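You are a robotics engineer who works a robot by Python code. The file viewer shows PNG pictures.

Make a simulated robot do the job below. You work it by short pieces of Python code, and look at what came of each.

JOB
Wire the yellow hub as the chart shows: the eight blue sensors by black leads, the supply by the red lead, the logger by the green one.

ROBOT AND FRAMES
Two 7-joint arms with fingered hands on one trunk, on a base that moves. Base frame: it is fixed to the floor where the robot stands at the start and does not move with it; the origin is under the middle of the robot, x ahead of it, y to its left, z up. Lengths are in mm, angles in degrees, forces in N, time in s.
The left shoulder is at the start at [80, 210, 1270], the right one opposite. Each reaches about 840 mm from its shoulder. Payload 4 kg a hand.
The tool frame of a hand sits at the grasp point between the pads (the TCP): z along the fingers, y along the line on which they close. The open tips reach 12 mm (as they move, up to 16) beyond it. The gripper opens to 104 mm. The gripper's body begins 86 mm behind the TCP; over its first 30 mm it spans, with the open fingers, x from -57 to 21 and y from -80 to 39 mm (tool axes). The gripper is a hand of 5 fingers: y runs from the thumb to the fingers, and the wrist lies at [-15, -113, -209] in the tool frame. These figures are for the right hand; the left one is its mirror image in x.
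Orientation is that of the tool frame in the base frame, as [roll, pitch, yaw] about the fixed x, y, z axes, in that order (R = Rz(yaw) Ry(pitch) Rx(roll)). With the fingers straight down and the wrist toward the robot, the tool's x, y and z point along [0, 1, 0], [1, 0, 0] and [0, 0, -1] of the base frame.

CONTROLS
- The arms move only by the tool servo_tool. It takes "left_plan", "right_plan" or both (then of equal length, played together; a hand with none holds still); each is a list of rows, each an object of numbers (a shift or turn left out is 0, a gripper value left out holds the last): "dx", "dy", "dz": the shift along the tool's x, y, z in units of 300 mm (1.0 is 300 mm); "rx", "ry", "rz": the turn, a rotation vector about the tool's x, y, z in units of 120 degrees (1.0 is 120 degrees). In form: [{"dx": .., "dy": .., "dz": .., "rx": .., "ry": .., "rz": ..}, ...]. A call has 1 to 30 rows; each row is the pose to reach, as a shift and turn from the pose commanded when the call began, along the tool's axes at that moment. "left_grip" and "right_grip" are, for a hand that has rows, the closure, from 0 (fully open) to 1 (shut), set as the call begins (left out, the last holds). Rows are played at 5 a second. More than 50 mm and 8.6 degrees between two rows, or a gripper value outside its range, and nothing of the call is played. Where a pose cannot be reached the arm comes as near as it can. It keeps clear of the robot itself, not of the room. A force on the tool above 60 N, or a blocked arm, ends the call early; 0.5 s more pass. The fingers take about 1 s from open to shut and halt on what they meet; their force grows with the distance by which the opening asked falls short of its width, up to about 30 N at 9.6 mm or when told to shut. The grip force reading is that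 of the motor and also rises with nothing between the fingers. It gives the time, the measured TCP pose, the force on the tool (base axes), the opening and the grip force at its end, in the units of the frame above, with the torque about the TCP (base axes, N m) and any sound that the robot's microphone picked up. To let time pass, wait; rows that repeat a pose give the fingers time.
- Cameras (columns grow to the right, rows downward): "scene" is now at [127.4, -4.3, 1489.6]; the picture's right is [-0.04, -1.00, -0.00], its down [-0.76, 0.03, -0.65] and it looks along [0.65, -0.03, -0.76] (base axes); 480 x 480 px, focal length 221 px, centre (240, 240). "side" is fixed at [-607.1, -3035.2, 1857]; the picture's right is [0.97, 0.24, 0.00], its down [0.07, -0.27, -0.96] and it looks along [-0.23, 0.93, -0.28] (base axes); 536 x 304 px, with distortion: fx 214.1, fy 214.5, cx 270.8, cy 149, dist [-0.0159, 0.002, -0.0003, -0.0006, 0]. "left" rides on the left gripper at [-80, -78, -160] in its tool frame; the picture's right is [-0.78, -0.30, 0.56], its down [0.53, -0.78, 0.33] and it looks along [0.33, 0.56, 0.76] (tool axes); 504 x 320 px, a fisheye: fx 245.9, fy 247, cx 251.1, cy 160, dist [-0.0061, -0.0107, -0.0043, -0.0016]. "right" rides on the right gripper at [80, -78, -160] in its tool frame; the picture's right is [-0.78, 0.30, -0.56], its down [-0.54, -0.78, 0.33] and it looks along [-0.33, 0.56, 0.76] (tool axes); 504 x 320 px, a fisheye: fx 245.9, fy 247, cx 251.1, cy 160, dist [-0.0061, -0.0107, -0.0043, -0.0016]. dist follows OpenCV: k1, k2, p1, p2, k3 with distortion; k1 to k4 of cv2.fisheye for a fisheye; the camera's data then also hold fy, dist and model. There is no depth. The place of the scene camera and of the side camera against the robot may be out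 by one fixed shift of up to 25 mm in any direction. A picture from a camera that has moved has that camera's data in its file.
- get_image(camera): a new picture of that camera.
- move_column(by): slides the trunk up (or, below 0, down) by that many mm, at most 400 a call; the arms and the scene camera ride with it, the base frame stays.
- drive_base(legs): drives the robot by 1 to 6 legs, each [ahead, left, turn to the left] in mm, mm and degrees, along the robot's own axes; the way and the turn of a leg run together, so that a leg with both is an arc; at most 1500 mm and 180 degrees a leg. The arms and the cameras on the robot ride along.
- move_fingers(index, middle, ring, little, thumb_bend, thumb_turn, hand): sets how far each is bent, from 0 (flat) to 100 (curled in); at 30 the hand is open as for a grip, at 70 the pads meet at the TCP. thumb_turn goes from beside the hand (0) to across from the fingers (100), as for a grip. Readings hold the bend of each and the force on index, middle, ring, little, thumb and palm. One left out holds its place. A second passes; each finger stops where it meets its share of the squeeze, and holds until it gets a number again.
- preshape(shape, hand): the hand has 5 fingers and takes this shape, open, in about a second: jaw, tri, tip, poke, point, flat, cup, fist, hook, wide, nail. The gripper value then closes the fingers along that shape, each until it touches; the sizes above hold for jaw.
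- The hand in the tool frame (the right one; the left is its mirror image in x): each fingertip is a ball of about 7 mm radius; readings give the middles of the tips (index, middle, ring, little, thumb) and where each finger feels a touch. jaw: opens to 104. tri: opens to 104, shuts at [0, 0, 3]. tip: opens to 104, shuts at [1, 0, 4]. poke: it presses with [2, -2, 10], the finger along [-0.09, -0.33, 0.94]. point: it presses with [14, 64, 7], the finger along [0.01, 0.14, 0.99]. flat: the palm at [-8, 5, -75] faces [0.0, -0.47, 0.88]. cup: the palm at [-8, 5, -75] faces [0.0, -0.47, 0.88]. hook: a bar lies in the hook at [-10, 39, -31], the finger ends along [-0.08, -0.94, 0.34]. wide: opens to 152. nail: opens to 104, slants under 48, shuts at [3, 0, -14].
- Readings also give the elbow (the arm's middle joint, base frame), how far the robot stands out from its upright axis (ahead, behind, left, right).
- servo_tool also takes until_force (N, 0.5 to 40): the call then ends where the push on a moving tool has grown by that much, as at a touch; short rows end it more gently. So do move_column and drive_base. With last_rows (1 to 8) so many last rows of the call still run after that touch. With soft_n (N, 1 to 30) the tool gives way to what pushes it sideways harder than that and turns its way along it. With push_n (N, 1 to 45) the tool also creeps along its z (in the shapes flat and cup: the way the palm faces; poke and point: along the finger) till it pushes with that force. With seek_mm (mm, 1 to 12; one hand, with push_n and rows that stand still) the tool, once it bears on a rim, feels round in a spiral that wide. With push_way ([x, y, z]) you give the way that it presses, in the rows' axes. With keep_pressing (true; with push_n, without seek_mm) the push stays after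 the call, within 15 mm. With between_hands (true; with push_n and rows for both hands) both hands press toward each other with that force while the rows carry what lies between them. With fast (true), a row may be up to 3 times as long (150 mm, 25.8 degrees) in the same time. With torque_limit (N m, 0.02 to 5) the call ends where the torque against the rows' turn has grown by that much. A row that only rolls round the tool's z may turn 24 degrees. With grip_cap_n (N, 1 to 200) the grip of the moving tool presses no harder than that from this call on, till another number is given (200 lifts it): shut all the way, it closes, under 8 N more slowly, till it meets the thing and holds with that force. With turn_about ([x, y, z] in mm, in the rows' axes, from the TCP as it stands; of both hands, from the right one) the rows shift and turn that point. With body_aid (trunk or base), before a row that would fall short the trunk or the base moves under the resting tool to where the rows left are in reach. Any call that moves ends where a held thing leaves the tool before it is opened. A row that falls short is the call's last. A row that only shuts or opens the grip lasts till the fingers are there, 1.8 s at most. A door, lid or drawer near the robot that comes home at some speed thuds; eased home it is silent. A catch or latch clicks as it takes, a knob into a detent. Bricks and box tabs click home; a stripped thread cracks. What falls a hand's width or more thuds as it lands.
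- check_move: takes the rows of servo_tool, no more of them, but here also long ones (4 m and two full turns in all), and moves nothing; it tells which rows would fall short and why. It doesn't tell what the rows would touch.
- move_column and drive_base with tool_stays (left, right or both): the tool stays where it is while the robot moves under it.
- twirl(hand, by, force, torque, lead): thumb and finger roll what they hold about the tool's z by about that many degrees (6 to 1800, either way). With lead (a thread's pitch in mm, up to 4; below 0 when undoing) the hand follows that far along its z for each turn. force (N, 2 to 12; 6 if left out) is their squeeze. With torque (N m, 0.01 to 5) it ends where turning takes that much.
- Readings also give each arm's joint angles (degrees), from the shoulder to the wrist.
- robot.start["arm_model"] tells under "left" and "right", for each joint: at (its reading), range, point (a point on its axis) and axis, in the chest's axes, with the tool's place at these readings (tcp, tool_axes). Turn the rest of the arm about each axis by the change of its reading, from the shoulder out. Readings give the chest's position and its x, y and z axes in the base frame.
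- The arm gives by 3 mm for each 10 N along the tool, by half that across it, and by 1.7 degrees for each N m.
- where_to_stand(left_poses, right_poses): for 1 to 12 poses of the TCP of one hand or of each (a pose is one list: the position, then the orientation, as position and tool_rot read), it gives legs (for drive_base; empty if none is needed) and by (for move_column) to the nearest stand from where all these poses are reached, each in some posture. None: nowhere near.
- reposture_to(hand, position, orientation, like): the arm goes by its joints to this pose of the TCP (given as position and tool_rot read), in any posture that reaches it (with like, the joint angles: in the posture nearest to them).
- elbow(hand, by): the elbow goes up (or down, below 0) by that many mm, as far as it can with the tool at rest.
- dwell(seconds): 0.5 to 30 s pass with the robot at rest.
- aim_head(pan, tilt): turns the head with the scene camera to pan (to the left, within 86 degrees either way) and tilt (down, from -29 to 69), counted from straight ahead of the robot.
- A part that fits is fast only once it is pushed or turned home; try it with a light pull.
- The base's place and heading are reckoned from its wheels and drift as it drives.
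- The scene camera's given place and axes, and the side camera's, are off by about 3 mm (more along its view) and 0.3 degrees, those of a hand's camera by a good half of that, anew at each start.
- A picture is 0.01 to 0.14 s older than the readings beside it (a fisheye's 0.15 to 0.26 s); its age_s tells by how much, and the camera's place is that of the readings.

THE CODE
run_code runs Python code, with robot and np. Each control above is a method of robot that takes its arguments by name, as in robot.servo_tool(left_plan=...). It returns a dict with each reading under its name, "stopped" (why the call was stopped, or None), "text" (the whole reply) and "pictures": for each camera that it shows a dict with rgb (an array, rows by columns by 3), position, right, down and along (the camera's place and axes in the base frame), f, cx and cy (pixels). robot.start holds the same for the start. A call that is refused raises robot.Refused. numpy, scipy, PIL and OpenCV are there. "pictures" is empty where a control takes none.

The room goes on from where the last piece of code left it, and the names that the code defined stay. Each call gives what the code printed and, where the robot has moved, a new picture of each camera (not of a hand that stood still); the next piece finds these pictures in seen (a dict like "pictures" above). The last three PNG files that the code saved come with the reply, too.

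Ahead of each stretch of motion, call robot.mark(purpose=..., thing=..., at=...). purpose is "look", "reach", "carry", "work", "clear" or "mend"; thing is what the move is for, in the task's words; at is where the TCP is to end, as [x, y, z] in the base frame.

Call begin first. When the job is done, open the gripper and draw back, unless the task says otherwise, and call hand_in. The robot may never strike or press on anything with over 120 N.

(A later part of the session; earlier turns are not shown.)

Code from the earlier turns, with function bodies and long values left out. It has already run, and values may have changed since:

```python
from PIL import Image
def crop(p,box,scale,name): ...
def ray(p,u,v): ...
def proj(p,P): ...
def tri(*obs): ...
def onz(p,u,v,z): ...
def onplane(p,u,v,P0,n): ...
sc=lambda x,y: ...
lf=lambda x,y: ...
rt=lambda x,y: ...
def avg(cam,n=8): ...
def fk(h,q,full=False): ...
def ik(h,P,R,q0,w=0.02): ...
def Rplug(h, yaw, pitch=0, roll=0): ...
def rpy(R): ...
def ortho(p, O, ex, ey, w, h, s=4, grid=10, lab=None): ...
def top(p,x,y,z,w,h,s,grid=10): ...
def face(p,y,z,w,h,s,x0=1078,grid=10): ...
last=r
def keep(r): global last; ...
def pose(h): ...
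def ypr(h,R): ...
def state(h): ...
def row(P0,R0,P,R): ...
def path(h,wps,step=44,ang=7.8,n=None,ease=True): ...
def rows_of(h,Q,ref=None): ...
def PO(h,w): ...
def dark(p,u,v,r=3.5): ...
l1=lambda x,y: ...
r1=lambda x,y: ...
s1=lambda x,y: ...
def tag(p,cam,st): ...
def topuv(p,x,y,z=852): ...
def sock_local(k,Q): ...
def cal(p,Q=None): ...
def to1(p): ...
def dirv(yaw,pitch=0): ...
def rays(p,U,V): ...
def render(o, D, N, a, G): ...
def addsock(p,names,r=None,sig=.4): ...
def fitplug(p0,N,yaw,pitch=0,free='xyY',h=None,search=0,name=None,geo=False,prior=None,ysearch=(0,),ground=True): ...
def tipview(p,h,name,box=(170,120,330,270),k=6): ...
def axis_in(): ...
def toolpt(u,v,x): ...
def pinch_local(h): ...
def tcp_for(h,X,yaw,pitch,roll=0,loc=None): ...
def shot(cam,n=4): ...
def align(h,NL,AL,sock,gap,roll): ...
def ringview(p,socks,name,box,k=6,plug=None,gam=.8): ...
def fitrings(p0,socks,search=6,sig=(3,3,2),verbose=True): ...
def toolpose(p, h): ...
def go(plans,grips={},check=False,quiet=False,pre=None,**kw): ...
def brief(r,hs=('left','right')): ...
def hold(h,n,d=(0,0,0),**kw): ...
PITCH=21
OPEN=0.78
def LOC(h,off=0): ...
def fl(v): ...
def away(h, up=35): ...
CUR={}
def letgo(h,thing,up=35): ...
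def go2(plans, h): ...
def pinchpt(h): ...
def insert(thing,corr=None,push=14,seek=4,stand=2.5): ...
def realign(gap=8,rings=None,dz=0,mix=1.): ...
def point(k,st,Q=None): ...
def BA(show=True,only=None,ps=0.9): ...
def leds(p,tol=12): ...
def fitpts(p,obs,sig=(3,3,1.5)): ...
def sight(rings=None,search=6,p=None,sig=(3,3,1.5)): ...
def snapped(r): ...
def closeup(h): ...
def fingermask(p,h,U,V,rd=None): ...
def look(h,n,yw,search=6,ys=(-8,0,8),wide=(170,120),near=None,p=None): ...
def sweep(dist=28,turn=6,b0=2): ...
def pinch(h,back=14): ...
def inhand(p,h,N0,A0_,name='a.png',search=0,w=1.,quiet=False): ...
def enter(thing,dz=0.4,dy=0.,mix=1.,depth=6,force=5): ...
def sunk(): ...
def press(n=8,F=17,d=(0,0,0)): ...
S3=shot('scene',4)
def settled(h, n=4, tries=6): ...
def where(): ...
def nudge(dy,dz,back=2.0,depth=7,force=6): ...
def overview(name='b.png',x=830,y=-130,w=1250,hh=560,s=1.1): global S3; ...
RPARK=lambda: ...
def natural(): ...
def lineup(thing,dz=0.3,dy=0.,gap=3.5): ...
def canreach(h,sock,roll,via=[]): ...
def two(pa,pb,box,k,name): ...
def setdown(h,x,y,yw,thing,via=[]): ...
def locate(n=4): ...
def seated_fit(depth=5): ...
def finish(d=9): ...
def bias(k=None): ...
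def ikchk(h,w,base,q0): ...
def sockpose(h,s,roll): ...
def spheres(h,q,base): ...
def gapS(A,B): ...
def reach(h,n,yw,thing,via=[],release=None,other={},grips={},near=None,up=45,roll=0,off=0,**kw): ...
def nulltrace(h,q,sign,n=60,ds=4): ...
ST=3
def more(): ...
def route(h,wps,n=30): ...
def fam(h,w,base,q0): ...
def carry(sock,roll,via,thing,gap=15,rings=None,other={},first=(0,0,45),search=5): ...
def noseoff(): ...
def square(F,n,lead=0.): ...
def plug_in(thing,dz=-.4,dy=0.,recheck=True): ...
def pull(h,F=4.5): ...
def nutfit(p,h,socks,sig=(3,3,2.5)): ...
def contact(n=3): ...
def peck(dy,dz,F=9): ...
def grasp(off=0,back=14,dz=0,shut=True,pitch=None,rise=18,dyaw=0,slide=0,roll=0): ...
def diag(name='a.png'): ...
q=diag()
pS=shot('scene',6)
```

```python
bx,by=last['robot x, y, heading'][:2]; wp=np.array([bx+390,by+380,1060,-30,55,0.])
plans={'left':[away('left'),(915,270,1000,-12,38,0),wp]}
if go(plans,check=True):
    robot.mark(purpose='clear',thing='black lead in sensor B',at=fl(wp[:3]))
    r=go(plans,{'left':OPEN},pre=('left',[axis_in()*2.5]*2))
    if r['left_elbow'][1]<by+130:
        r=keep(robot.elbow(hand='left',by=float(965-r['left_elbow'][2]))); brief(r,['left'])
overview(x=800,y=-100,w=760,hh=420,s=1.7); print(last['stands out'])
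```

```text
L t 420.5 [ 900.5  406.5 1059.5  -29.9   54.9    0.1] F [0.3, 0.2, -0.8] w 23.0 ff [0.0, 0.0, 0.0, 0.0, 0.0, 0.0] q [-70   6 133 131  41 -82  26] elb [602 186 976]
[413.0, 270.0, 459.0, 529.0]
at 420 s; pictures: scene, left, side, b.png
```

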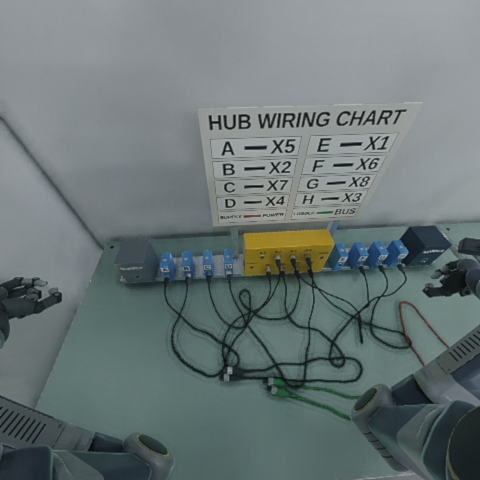

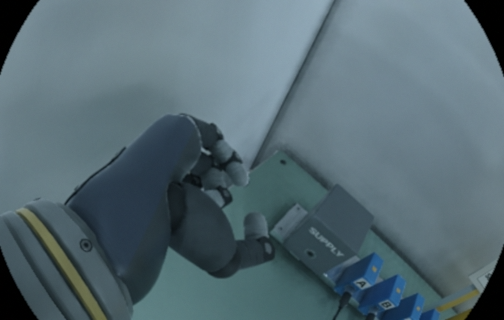

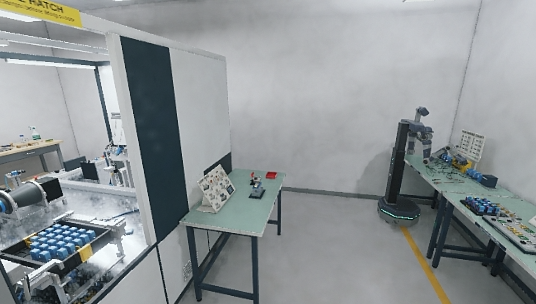

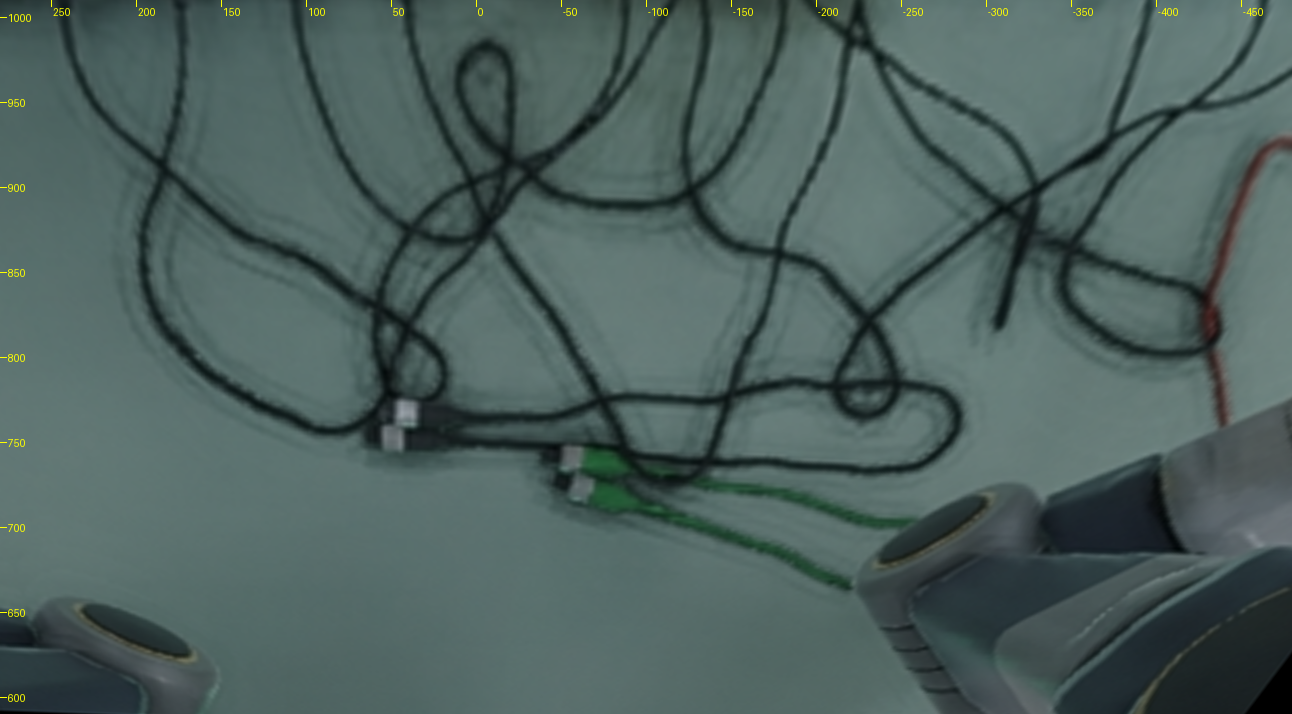

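```python
print(reach('right',(753,49),88,'black lead for sensor E',via=[(880,-150,985,60,21,-6),(790,10,930,84,21,-13)],roll=-14,off=7,near=10))
```

```text
R t 424.3 [747.8  33.5 889.1  88.   21.  -14.4] F [-0.1, 0.0, 0.9] w 23.2 ff [0.0, 0.1, 0.0, 0.0, 0.0, 0.0] q [  5 -60 -36 120 -62 -16  59] elb [ 328 -177 1137]
plug (array([750.7,  50.6, 857.8]), 83.73492828385277, 0.0)
None
at 424 s; pictures: scene, right, side, a.png
```

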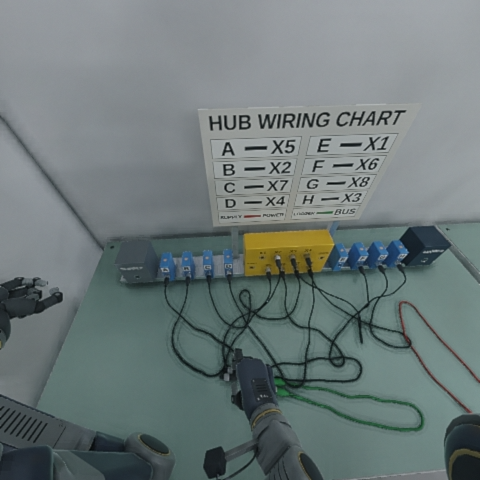

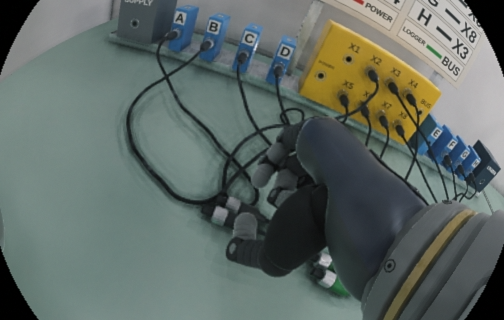

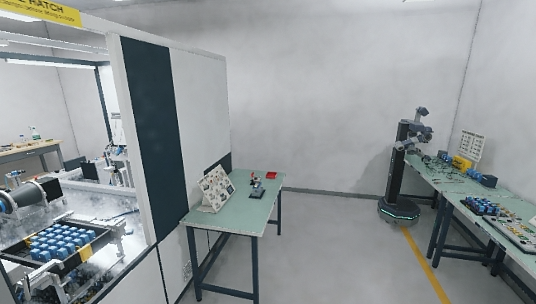

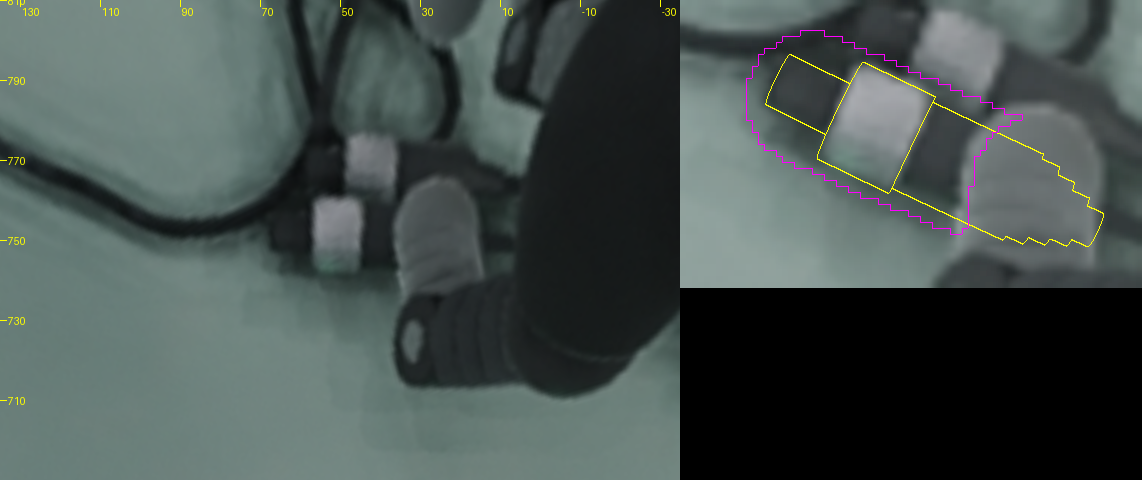

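```python
def partW(dist,turn,b0,z0=866.8,off0=8.5,bend=13):
    h,n,yw,p=CUR['h'],CUR['n'],CUR['yw'],CUR['pic']; s=-1 if h=='right' else 1
    e=pose(h)[0]-toolpose(p,h)[0]; e[2]*=.5; th=dirv(yw-s*90)
    def wp(sh,back,z,roll,dy,off): X=n-back*dirv(yw)+e+th*sh; X[2]=z+e[2]; return tcp_for(h,X,yw-s*dy,PITCH,s*roll,loc=LOC(h,off))
    return [wp(0,b0,882,14,0,off0),wp(0,b0,z0,14,0,off0),wp(6,b0,863.5,14,0,6.5),wp(dist*.55,(b0+bend)/2,862,11,turn*.5,5),wp(dist,bend,859,0,turn,5)],n+th*(dist+2),yw-s*turn
CUR['yw']=87; W,n2,y2=partW(30,6,-2); wE=sockpose('right','E',-5)
print(route('right',W))
viaE=[W[-1]+(0,0,45,0,0,0),(750,40,940,88,26,0),(845,15,990,68,30,0),(895,-150,1015,35,28,0),(915,-270,985,10,23,-3),wE-(70,0,0,0,0,0),wE]
print(route('right',W+viaE))
for s in(1,-1):
    for q,e in nulltrace('right',last['right_joint angles'],s)[::6]: print(s,np.round(q).astype(int),np.round(e))
```

```text
every row is in reach
every row is in reach
1 [  5 -60 -36 120 -62 -16  59] [ 327. -173. 1133.]
1 [ 11 -64 -35 120 -50 -10  42] [ 321. -140. 1153.]
-1 [  5 -60 -36 120 -62 -16  59] [ 327. -173. 1133.]
-1 [ -8 -53 -36 120 -68 -28  73] [ 350. -228. 1100.]
-1 [-23 -44 -34 120 -68 -41  83] [ 395. -280. 1067.]
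-1 [-40 -37 -29 120 -65 -53  90] [ 451. -318. 1043.]
-1 [-58 -33 -20 120 -62 -63  96] [ 507. -339. 1028.]
-1 [-77 -30 -10 120 -58 -72 101] [ 561. -347. 1021.]
-1 [-96 -29   1 120 -54 -80 107] [ 611. -347. 1019.]
at 424 s; pictures: scene, side
```

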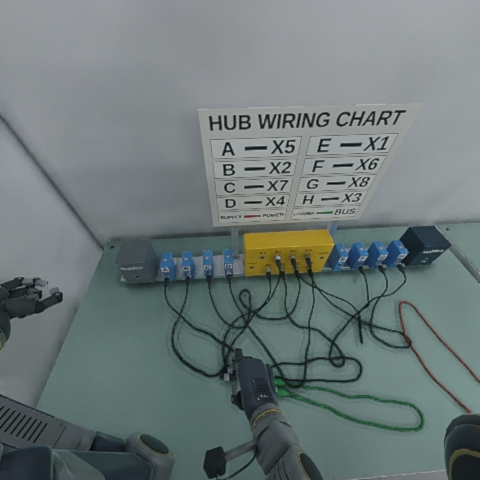

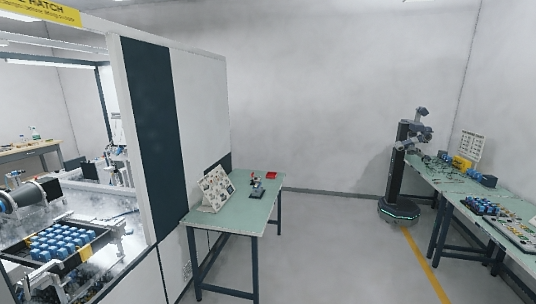

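```python
r=go({'right':W},step=8,ang=4.5)
look('right',n2,y2,search=9,ys=(-10,0,10),near=14)
```

```text
R t 427.2 [717.8  40.2 849.7  93.6  21.2  -0.7] F [-2.4, 3.0, 8.6] w 23.0 ff [9.7, 0.8, 0.1, 0.0, 0.0, 0.0] q [-15 -46 -32 120 -38 -39  55] elb [ 381 -256 1074]
  > right_touch: [[-2.5, 36.2, -13.8], [-10.4, 35.0, -24.9], -, -, -]
plug (array([719.7,  41.5, 857.8]), 111.94660993136856, 0.0)
at 427 s; pictures: scene, right, side, a.png
```

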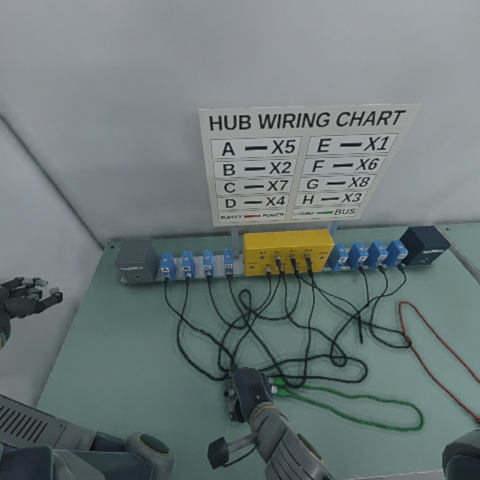

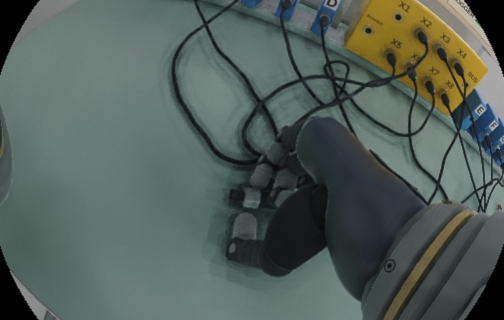

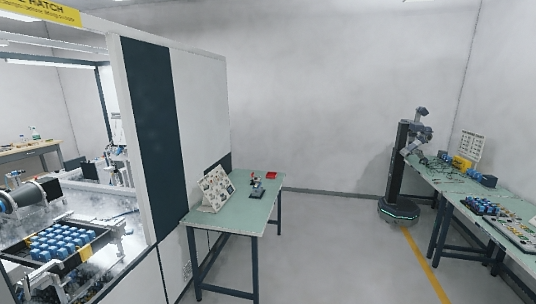

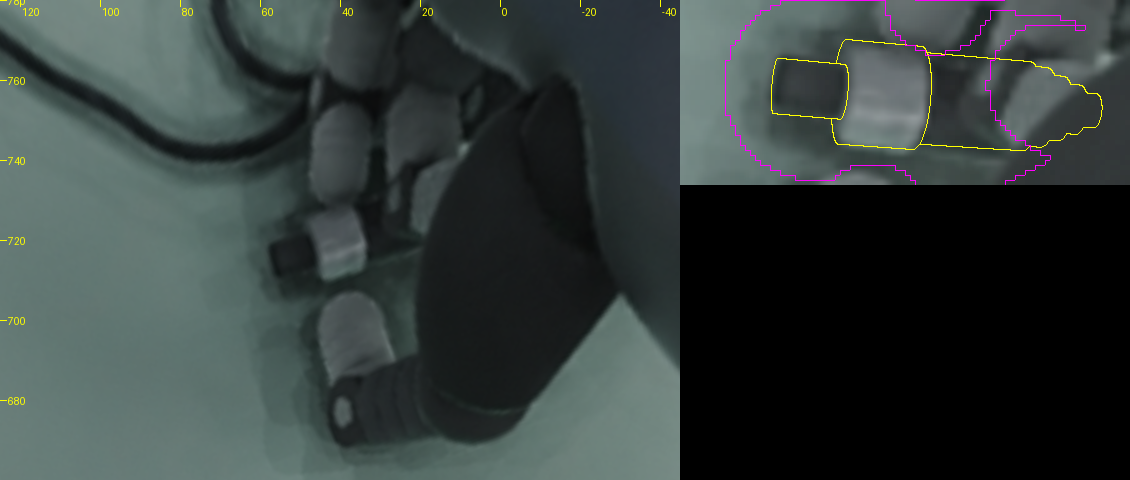

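```python
def strokeW(pts):
    h,n,yw,p=CUR['h'],CUR['n'],CUR['yw'],CUR['pic']; s=-1 if h=='right' else 1
    e=pose(h)[0]-toolpose(p,h)[0]; e[2]*=.5; th=dirv(yw-s*90); W=[]
    for sh,back,z,roll,dy,off in pts:
        X=n-back*dirv(yw)+e+th*sh; X[2]=z+e[2]; W.append(tcp_for(h,X,yw-s*dy,PITCH,s*roll,loc=LOC(h,off)))
    return W,n+th*(pts[-1][0]+1),yw-s*pts[-1][4]
CUR['yw']=108
W,n2,y2=strokeW([(0,5,864.5,14,-8,4.5),(0,15,864,15,-4,4.5),(25,16,863.5,14,-4,5)])
fin=tcp_for('right',n2-14*dirv(y2),y2,PITCH,loc=LOC('right',3)); t=route('right',W+[fin]); print(t)
print(route('right',W+[fin,fin+(0,0,45,0,0,0)]+viaE[1:]))
if t.startswith('every'):
    r=go({'right':W},step=8,ang=4.5); look('right',n2,y2,search=9,ys=(-10,0,10),near=14)
```

```text
every row is in reach
every row is in reach
R t 429.8 [703.5  17.6 850.9 103.1  21.3 -12.9] F [4.7, 0.4, 12.3] w 26.7 ff [0.2, 0.0, 0.0, 0.1, 10.9, 0.0] q [-22 -56 -21 118 -49 -14  60] elb [ 364 -292 1116]
  > right_touch: [-, -, -, -, [-5.2, -41.9, -12.0]]
plug (array([698.2,  31.9, 857.8]), 124.37757283702378, 0.0)
at 430 s; pictures: scene, right, side, a.png
```

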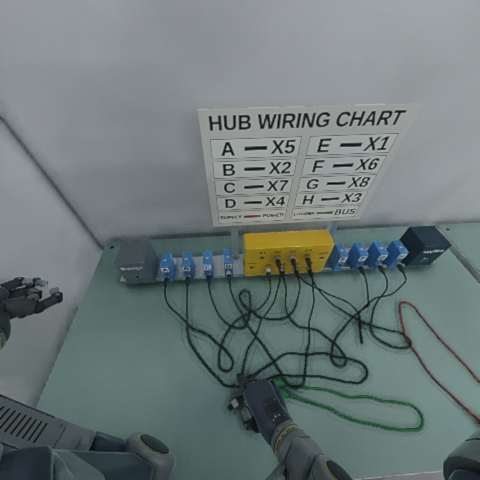

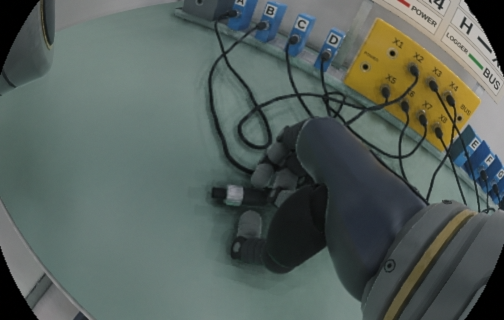

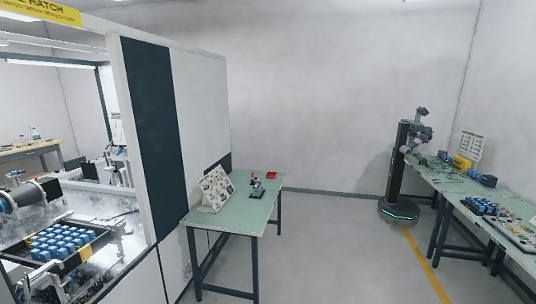

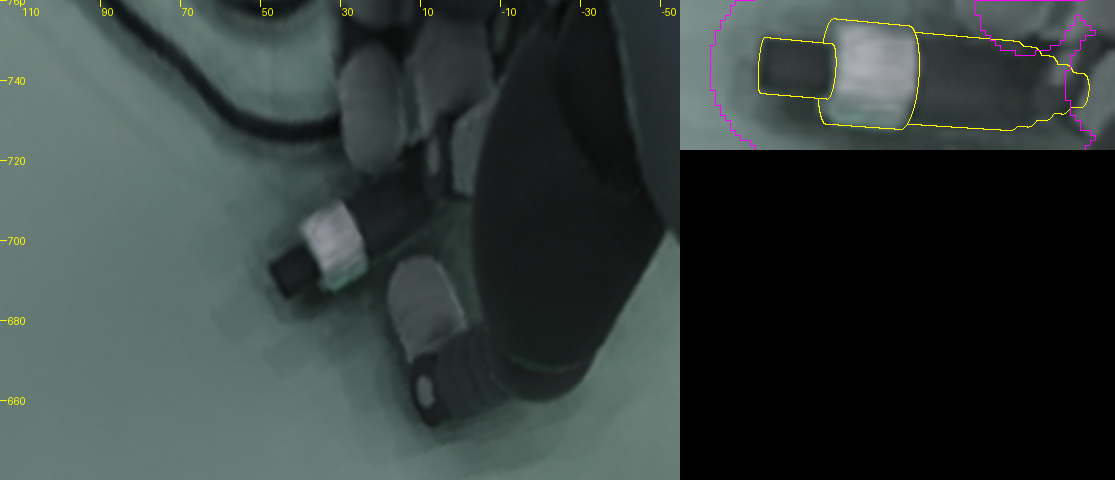

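```python
overview(x=760,y=-20,w=360,hh=260,s=3.4)
p=shot('right',8); im=Image.fromarray(p['rgb']).crop((190,110,340,260)).resize((1050,1050),Image.BICUBIC).point(lambda v:255*(v/255)**.6); im.save('a.png')
```

```text
at 430 s; pictures: b.png, a.png
```

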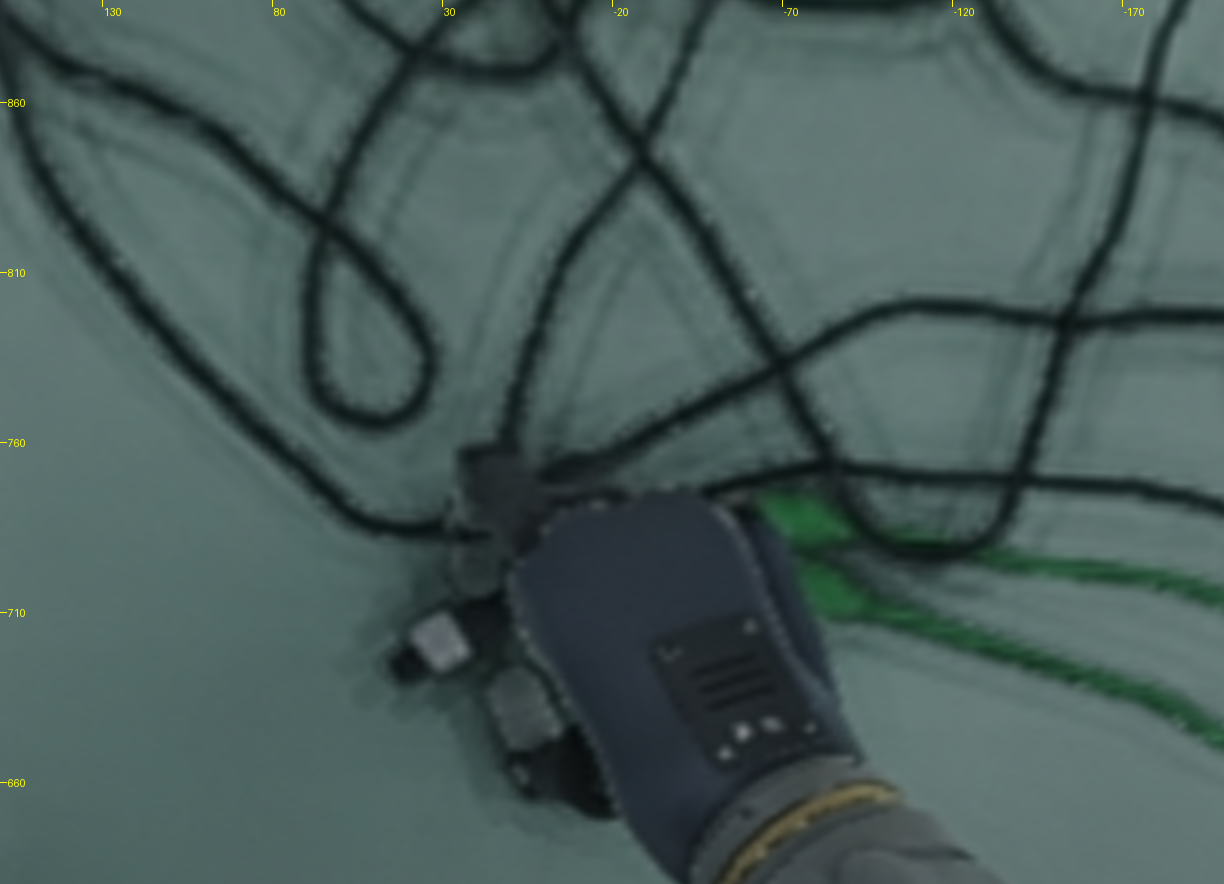

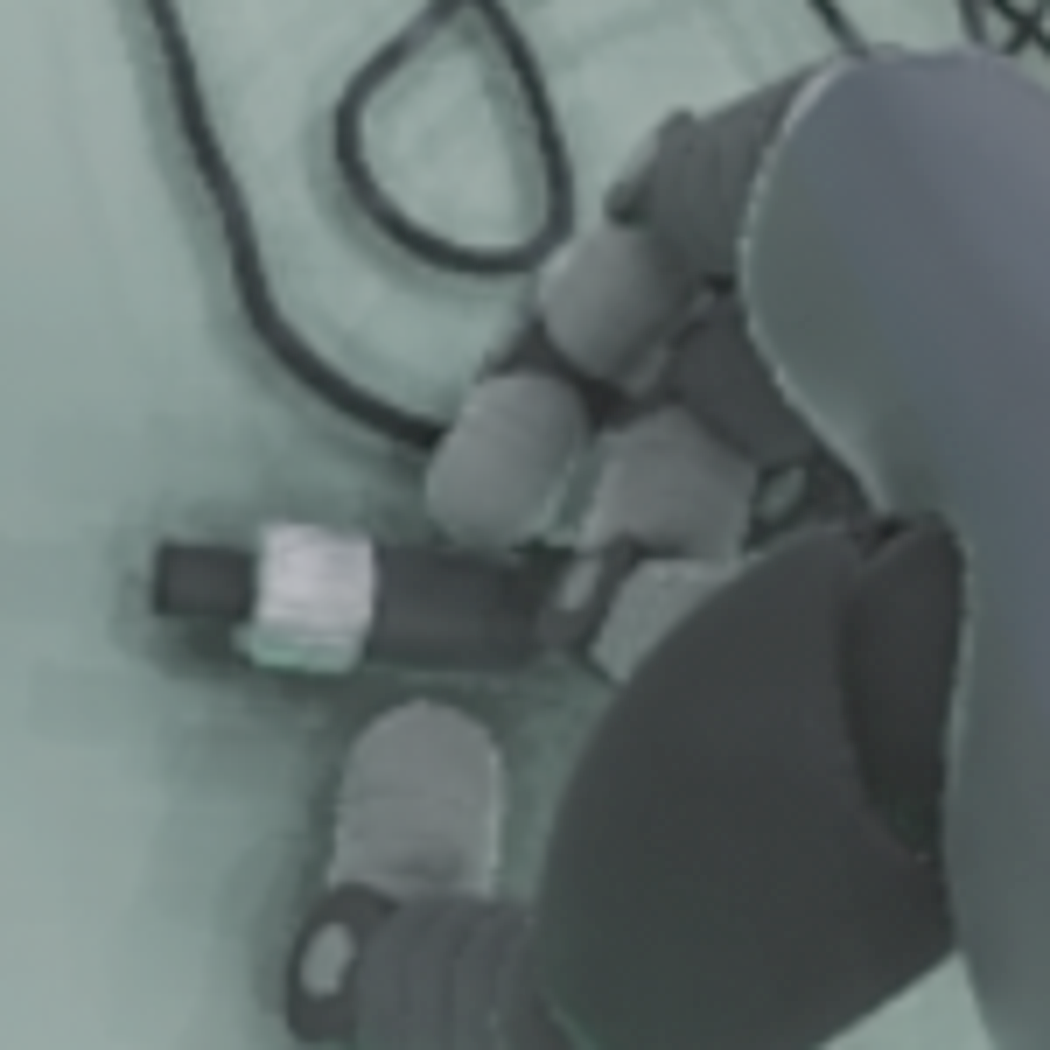

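```python
W,n2,y2=strokeW([(0,16,865,10,-12,4),(3,15,864.5,10,-4,4.5),(17,15,864,9,0,5)])
fin=tcp_for('right',n2-14*dirv(y2+6),y2+6,PITCH,loc=LOC('right',3)); t=route('right',W+[fin]); print(t)
print(route('right',W+[fin,fin+(0,0,45,0,0,0),(750,30,930,105,26,0)]+viaE[2:]))
if t.startswith('every'):
    r=go({'right':W},step=8,ang=4.5); look('right',n2,y2+4,search=9,ys=(-10,0,10),near=14); overview(x=760,y=-20,w=360,hh=260,s=3.4)
```

```text
every row is in reach
every row is in reach
R t 431.9 [690.   10.2 847.3 124.7  20.9  -9. ] F [1.8, 0.6, 6.0] w 30.8 ff [0.5, 0.0, 0.0, 0.0, 5.8, 0.0] q [-66 -50   1 122 -17 -23  50] elb [ 503 -409 1094]
  > right_touch: [[1.0, 12.0, -11.9], -, -, -, [-3.3, -29.3, -9.3]]
plug (array([683.6,  19.6, 857.8]), 134.83259752143186, 0.0)
at 434 s; pictures: scene, right, side, a.png, b.png
```

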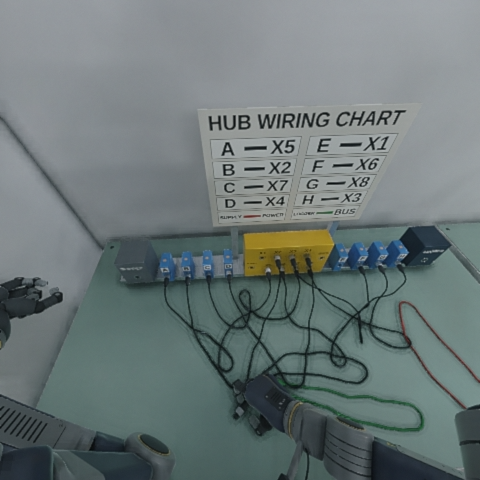

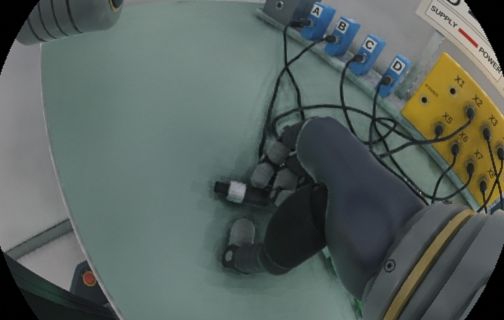

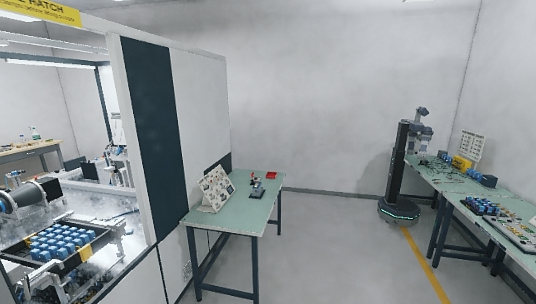

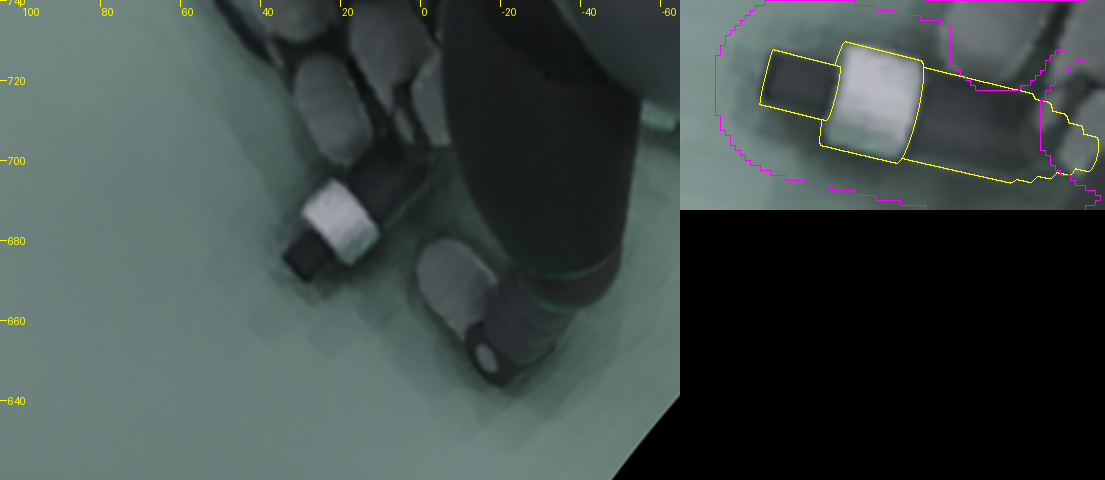

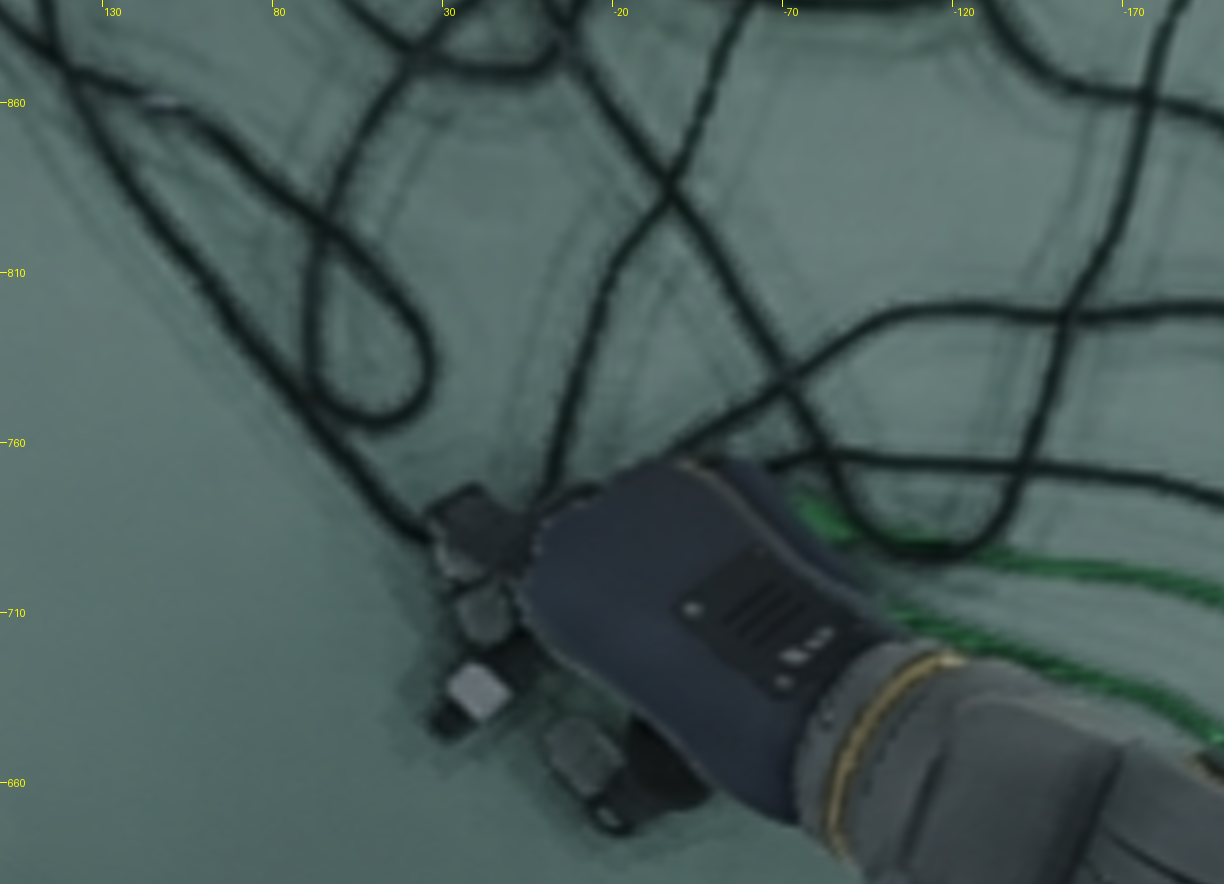

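```python
n,yw=CUR['n'],CUR['yw']; hov=tcp_for('right',n-26*dirv(yw)+(0,0,50),yw-4,PITCH,0,loc=LOC('right'))
robot.mark(purpose='mend',thing='black lead for sensor E',at=fl(hov[:3]))
W=[state('right')+(3,2,12,0,0,2),hov]; print(route('right',W,5))
r=go({'right':W},step=14); look('right',n,yw,search=6,near=14,p=settled('right')); overview(x=760,y=-20,w=360,hh=260,s=3.4)
```

```text
every row is in reach
R t 436.4 [700.    2.1 890.5 131.   21.   -0.1] F [-0.1, 0.2, 0.7] w 24.5 ff [0.0, 0.0, 0.1, 0.1, 0.0, 0.0] q [-90 -51  22 132   9 -42  44] elb [ 593 -427 1093]
plug (array([692.6,  28.3, 857.8]), 128.49251953084845, 0.0)
at 436 s; pictures: scene, right, side, a.png, b.png
```

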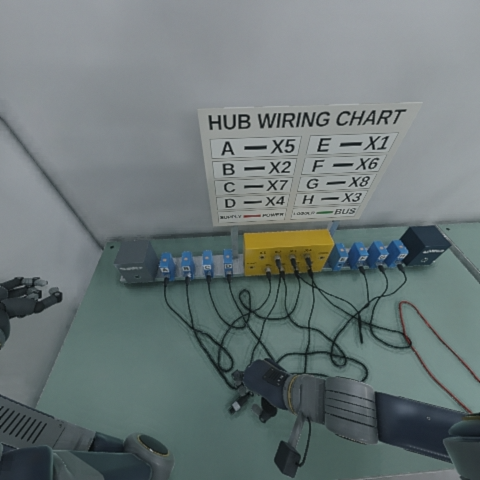

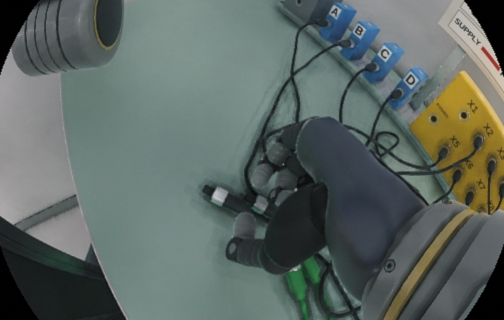

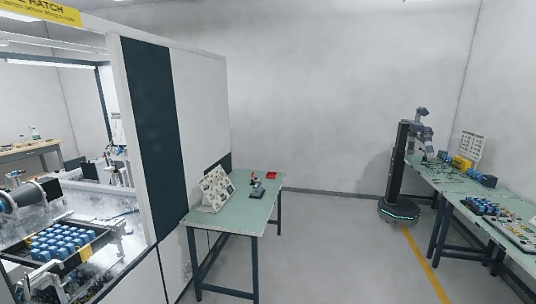

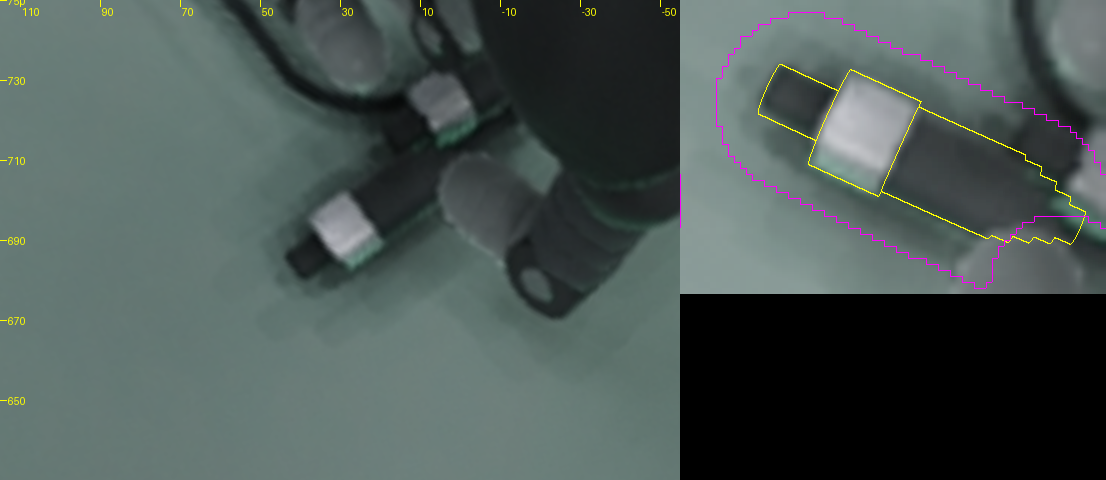

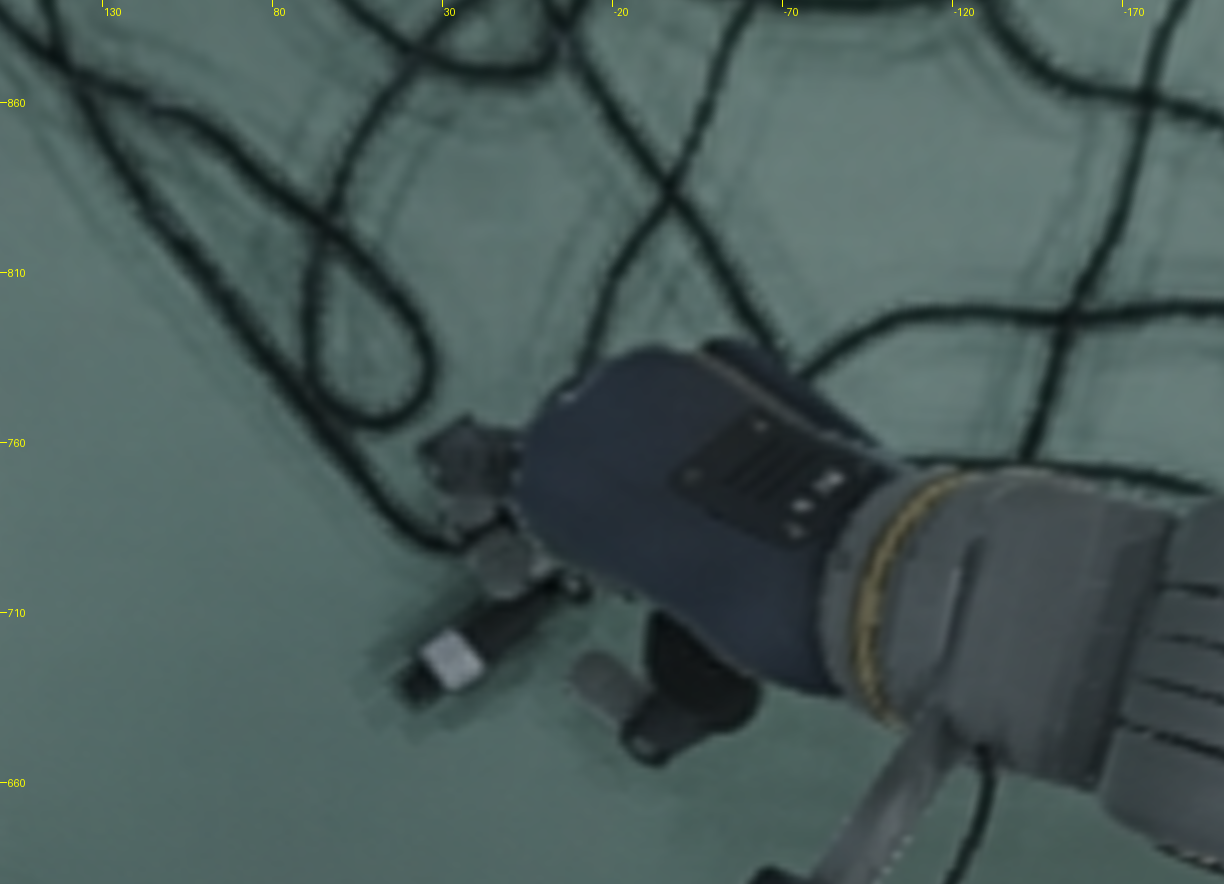

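```python
ok=grasp(off=3,back=13,pitch=18); print(ok)
if ok:
    robot.mark(purpose='carry',thing='black lead to sensor E',at=fl(wE[:3]))
    s=state('right'); r=go2({'right':[s+(0,0,25,0,0,0),s+(12,0,65,-8,3,0)]},'right')
    p=settled('right'); overview(x=760,y=-20,w=360,hh=260,s=3.4)
```

```text
R t 437.7 [698.2  18.8 845.6 128.4  17.9  -0.2] F [0.9, -0.6, 3.8] w 24.5 ff [0.0, 0.2, 4.1, 0.0, 0.0, 0.0] q [-85 -43  14 124  -4 -42  48] elb [ 577 -403 1063]
  > right_touch: [-, -, [-31.7, 13.2, -30.2], -, -]
R t 440.1 [698.4  18.5 846.  128.3  18.   -0.1] F [0.2, 0.7, 2.9] w 9.0 ff [6.1, 0.1, 0.2, 0.1, 5.5, 0.0] q [-85 -43  14 124  -4 -42  48] elb [ 577 -403 1063]
  > right_mean force: [0.52, 0.46, 2.35]
  > right_touch: [[3.4, 6.0, -13.3], -, -, -, [2.9, -7.7, -13.2]]
in hand: nut [ 14.3  -1.9 -11.1] skew -2.8
True
R t 441.8 [710.5  17.6 908.6 120.3  20.7  -0.1] F [-0.3, 0.5, -0.5] w 7.4 ff [13.0, 0.0, 0.0, 0.0, 13.0, 0.0] q [-81 -42  14 135  -4 -53  52] elb [ 561 -398 1061]
  > right_touch: [[2.9, 5.8, -12.7], -, -, -, [3.6, -9.3, -14.0]]
at 442 s; pictures: scene, right, side, c.png, b.png
```

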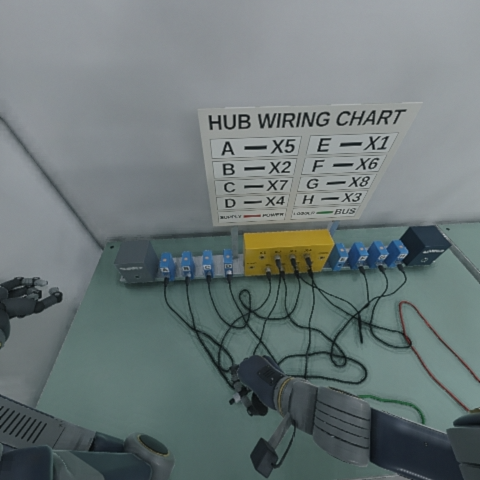

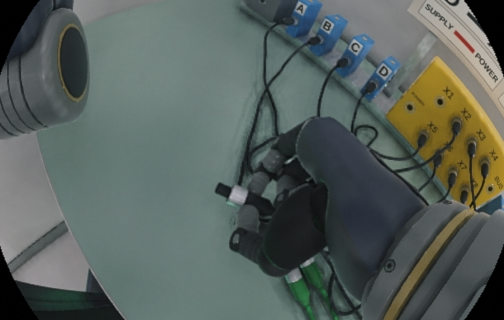

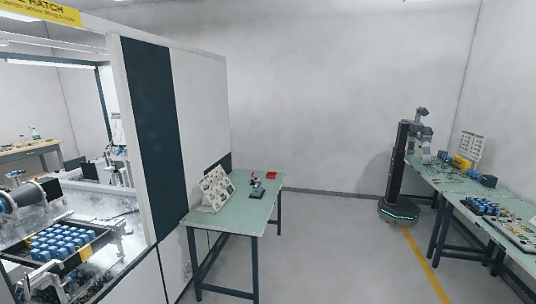

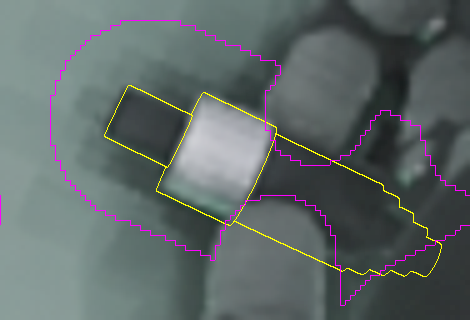

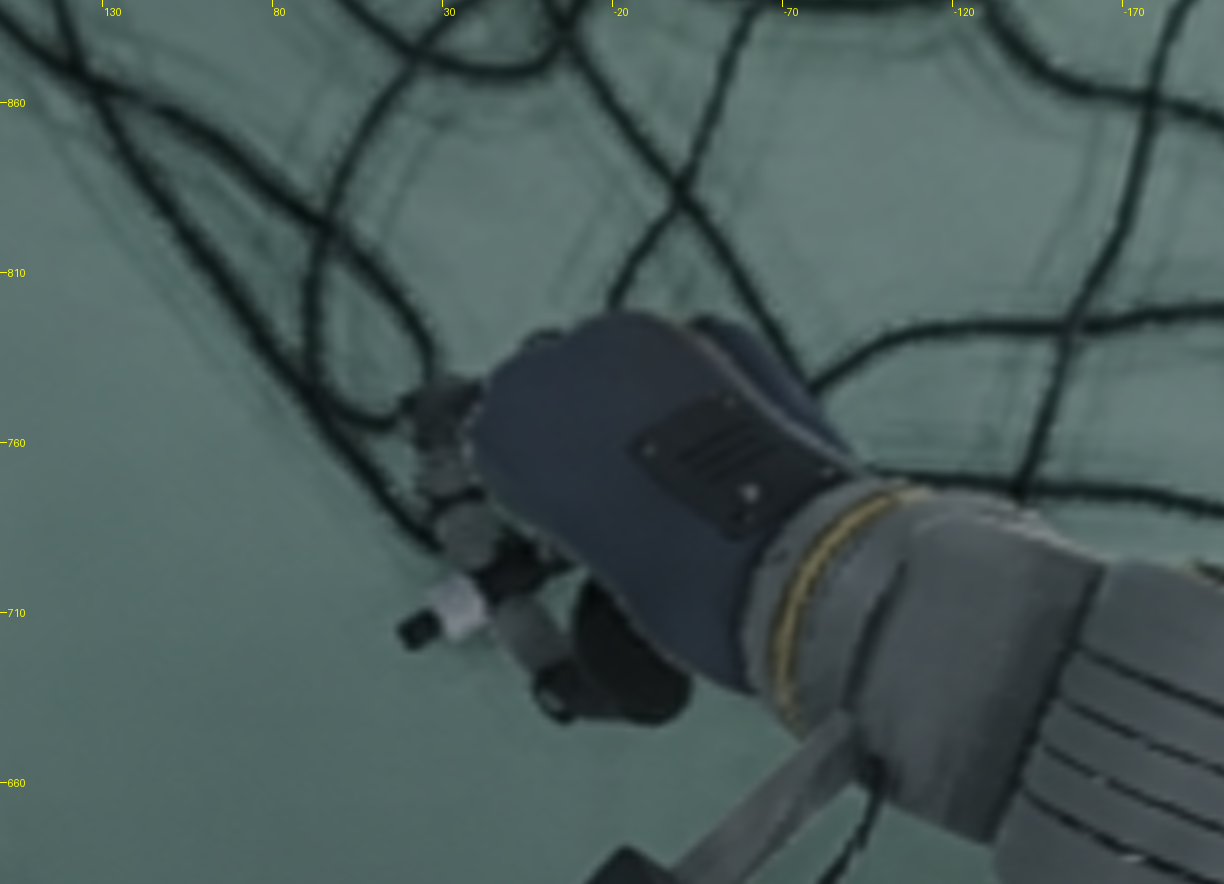

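```python
W_=Image.new('RGB',(1290,900))
for i,z in enumerate((853,880,905)):
    a=np.array(top(cal(S3),790,50,z,215,300,2,20)).astype(float); b=np.array(top(cal(p),790,50,z,215,300,2,20)).astype(float)
    g=lambda x:np.clip(x.mean(2)/np.percentile(x.mean(2),80)*220,0,255)
    W_.paste(Image.fromarray(np.stack([g(a),g(b),g(b)],-1).astype(np.uint8)),(430*i,0))
W_.crop((0,0,1290,600)).save('a.png')
Image.fromarray(p['rgb']).crop((190,110,360,320)).resize((850,1050),Image.BICUBIC).point(lambda v:255*(v/255)**.6).save('c.png')
pL=shot('left',4)
```

```text
at 442 s; pictures: a.png, c.png
```

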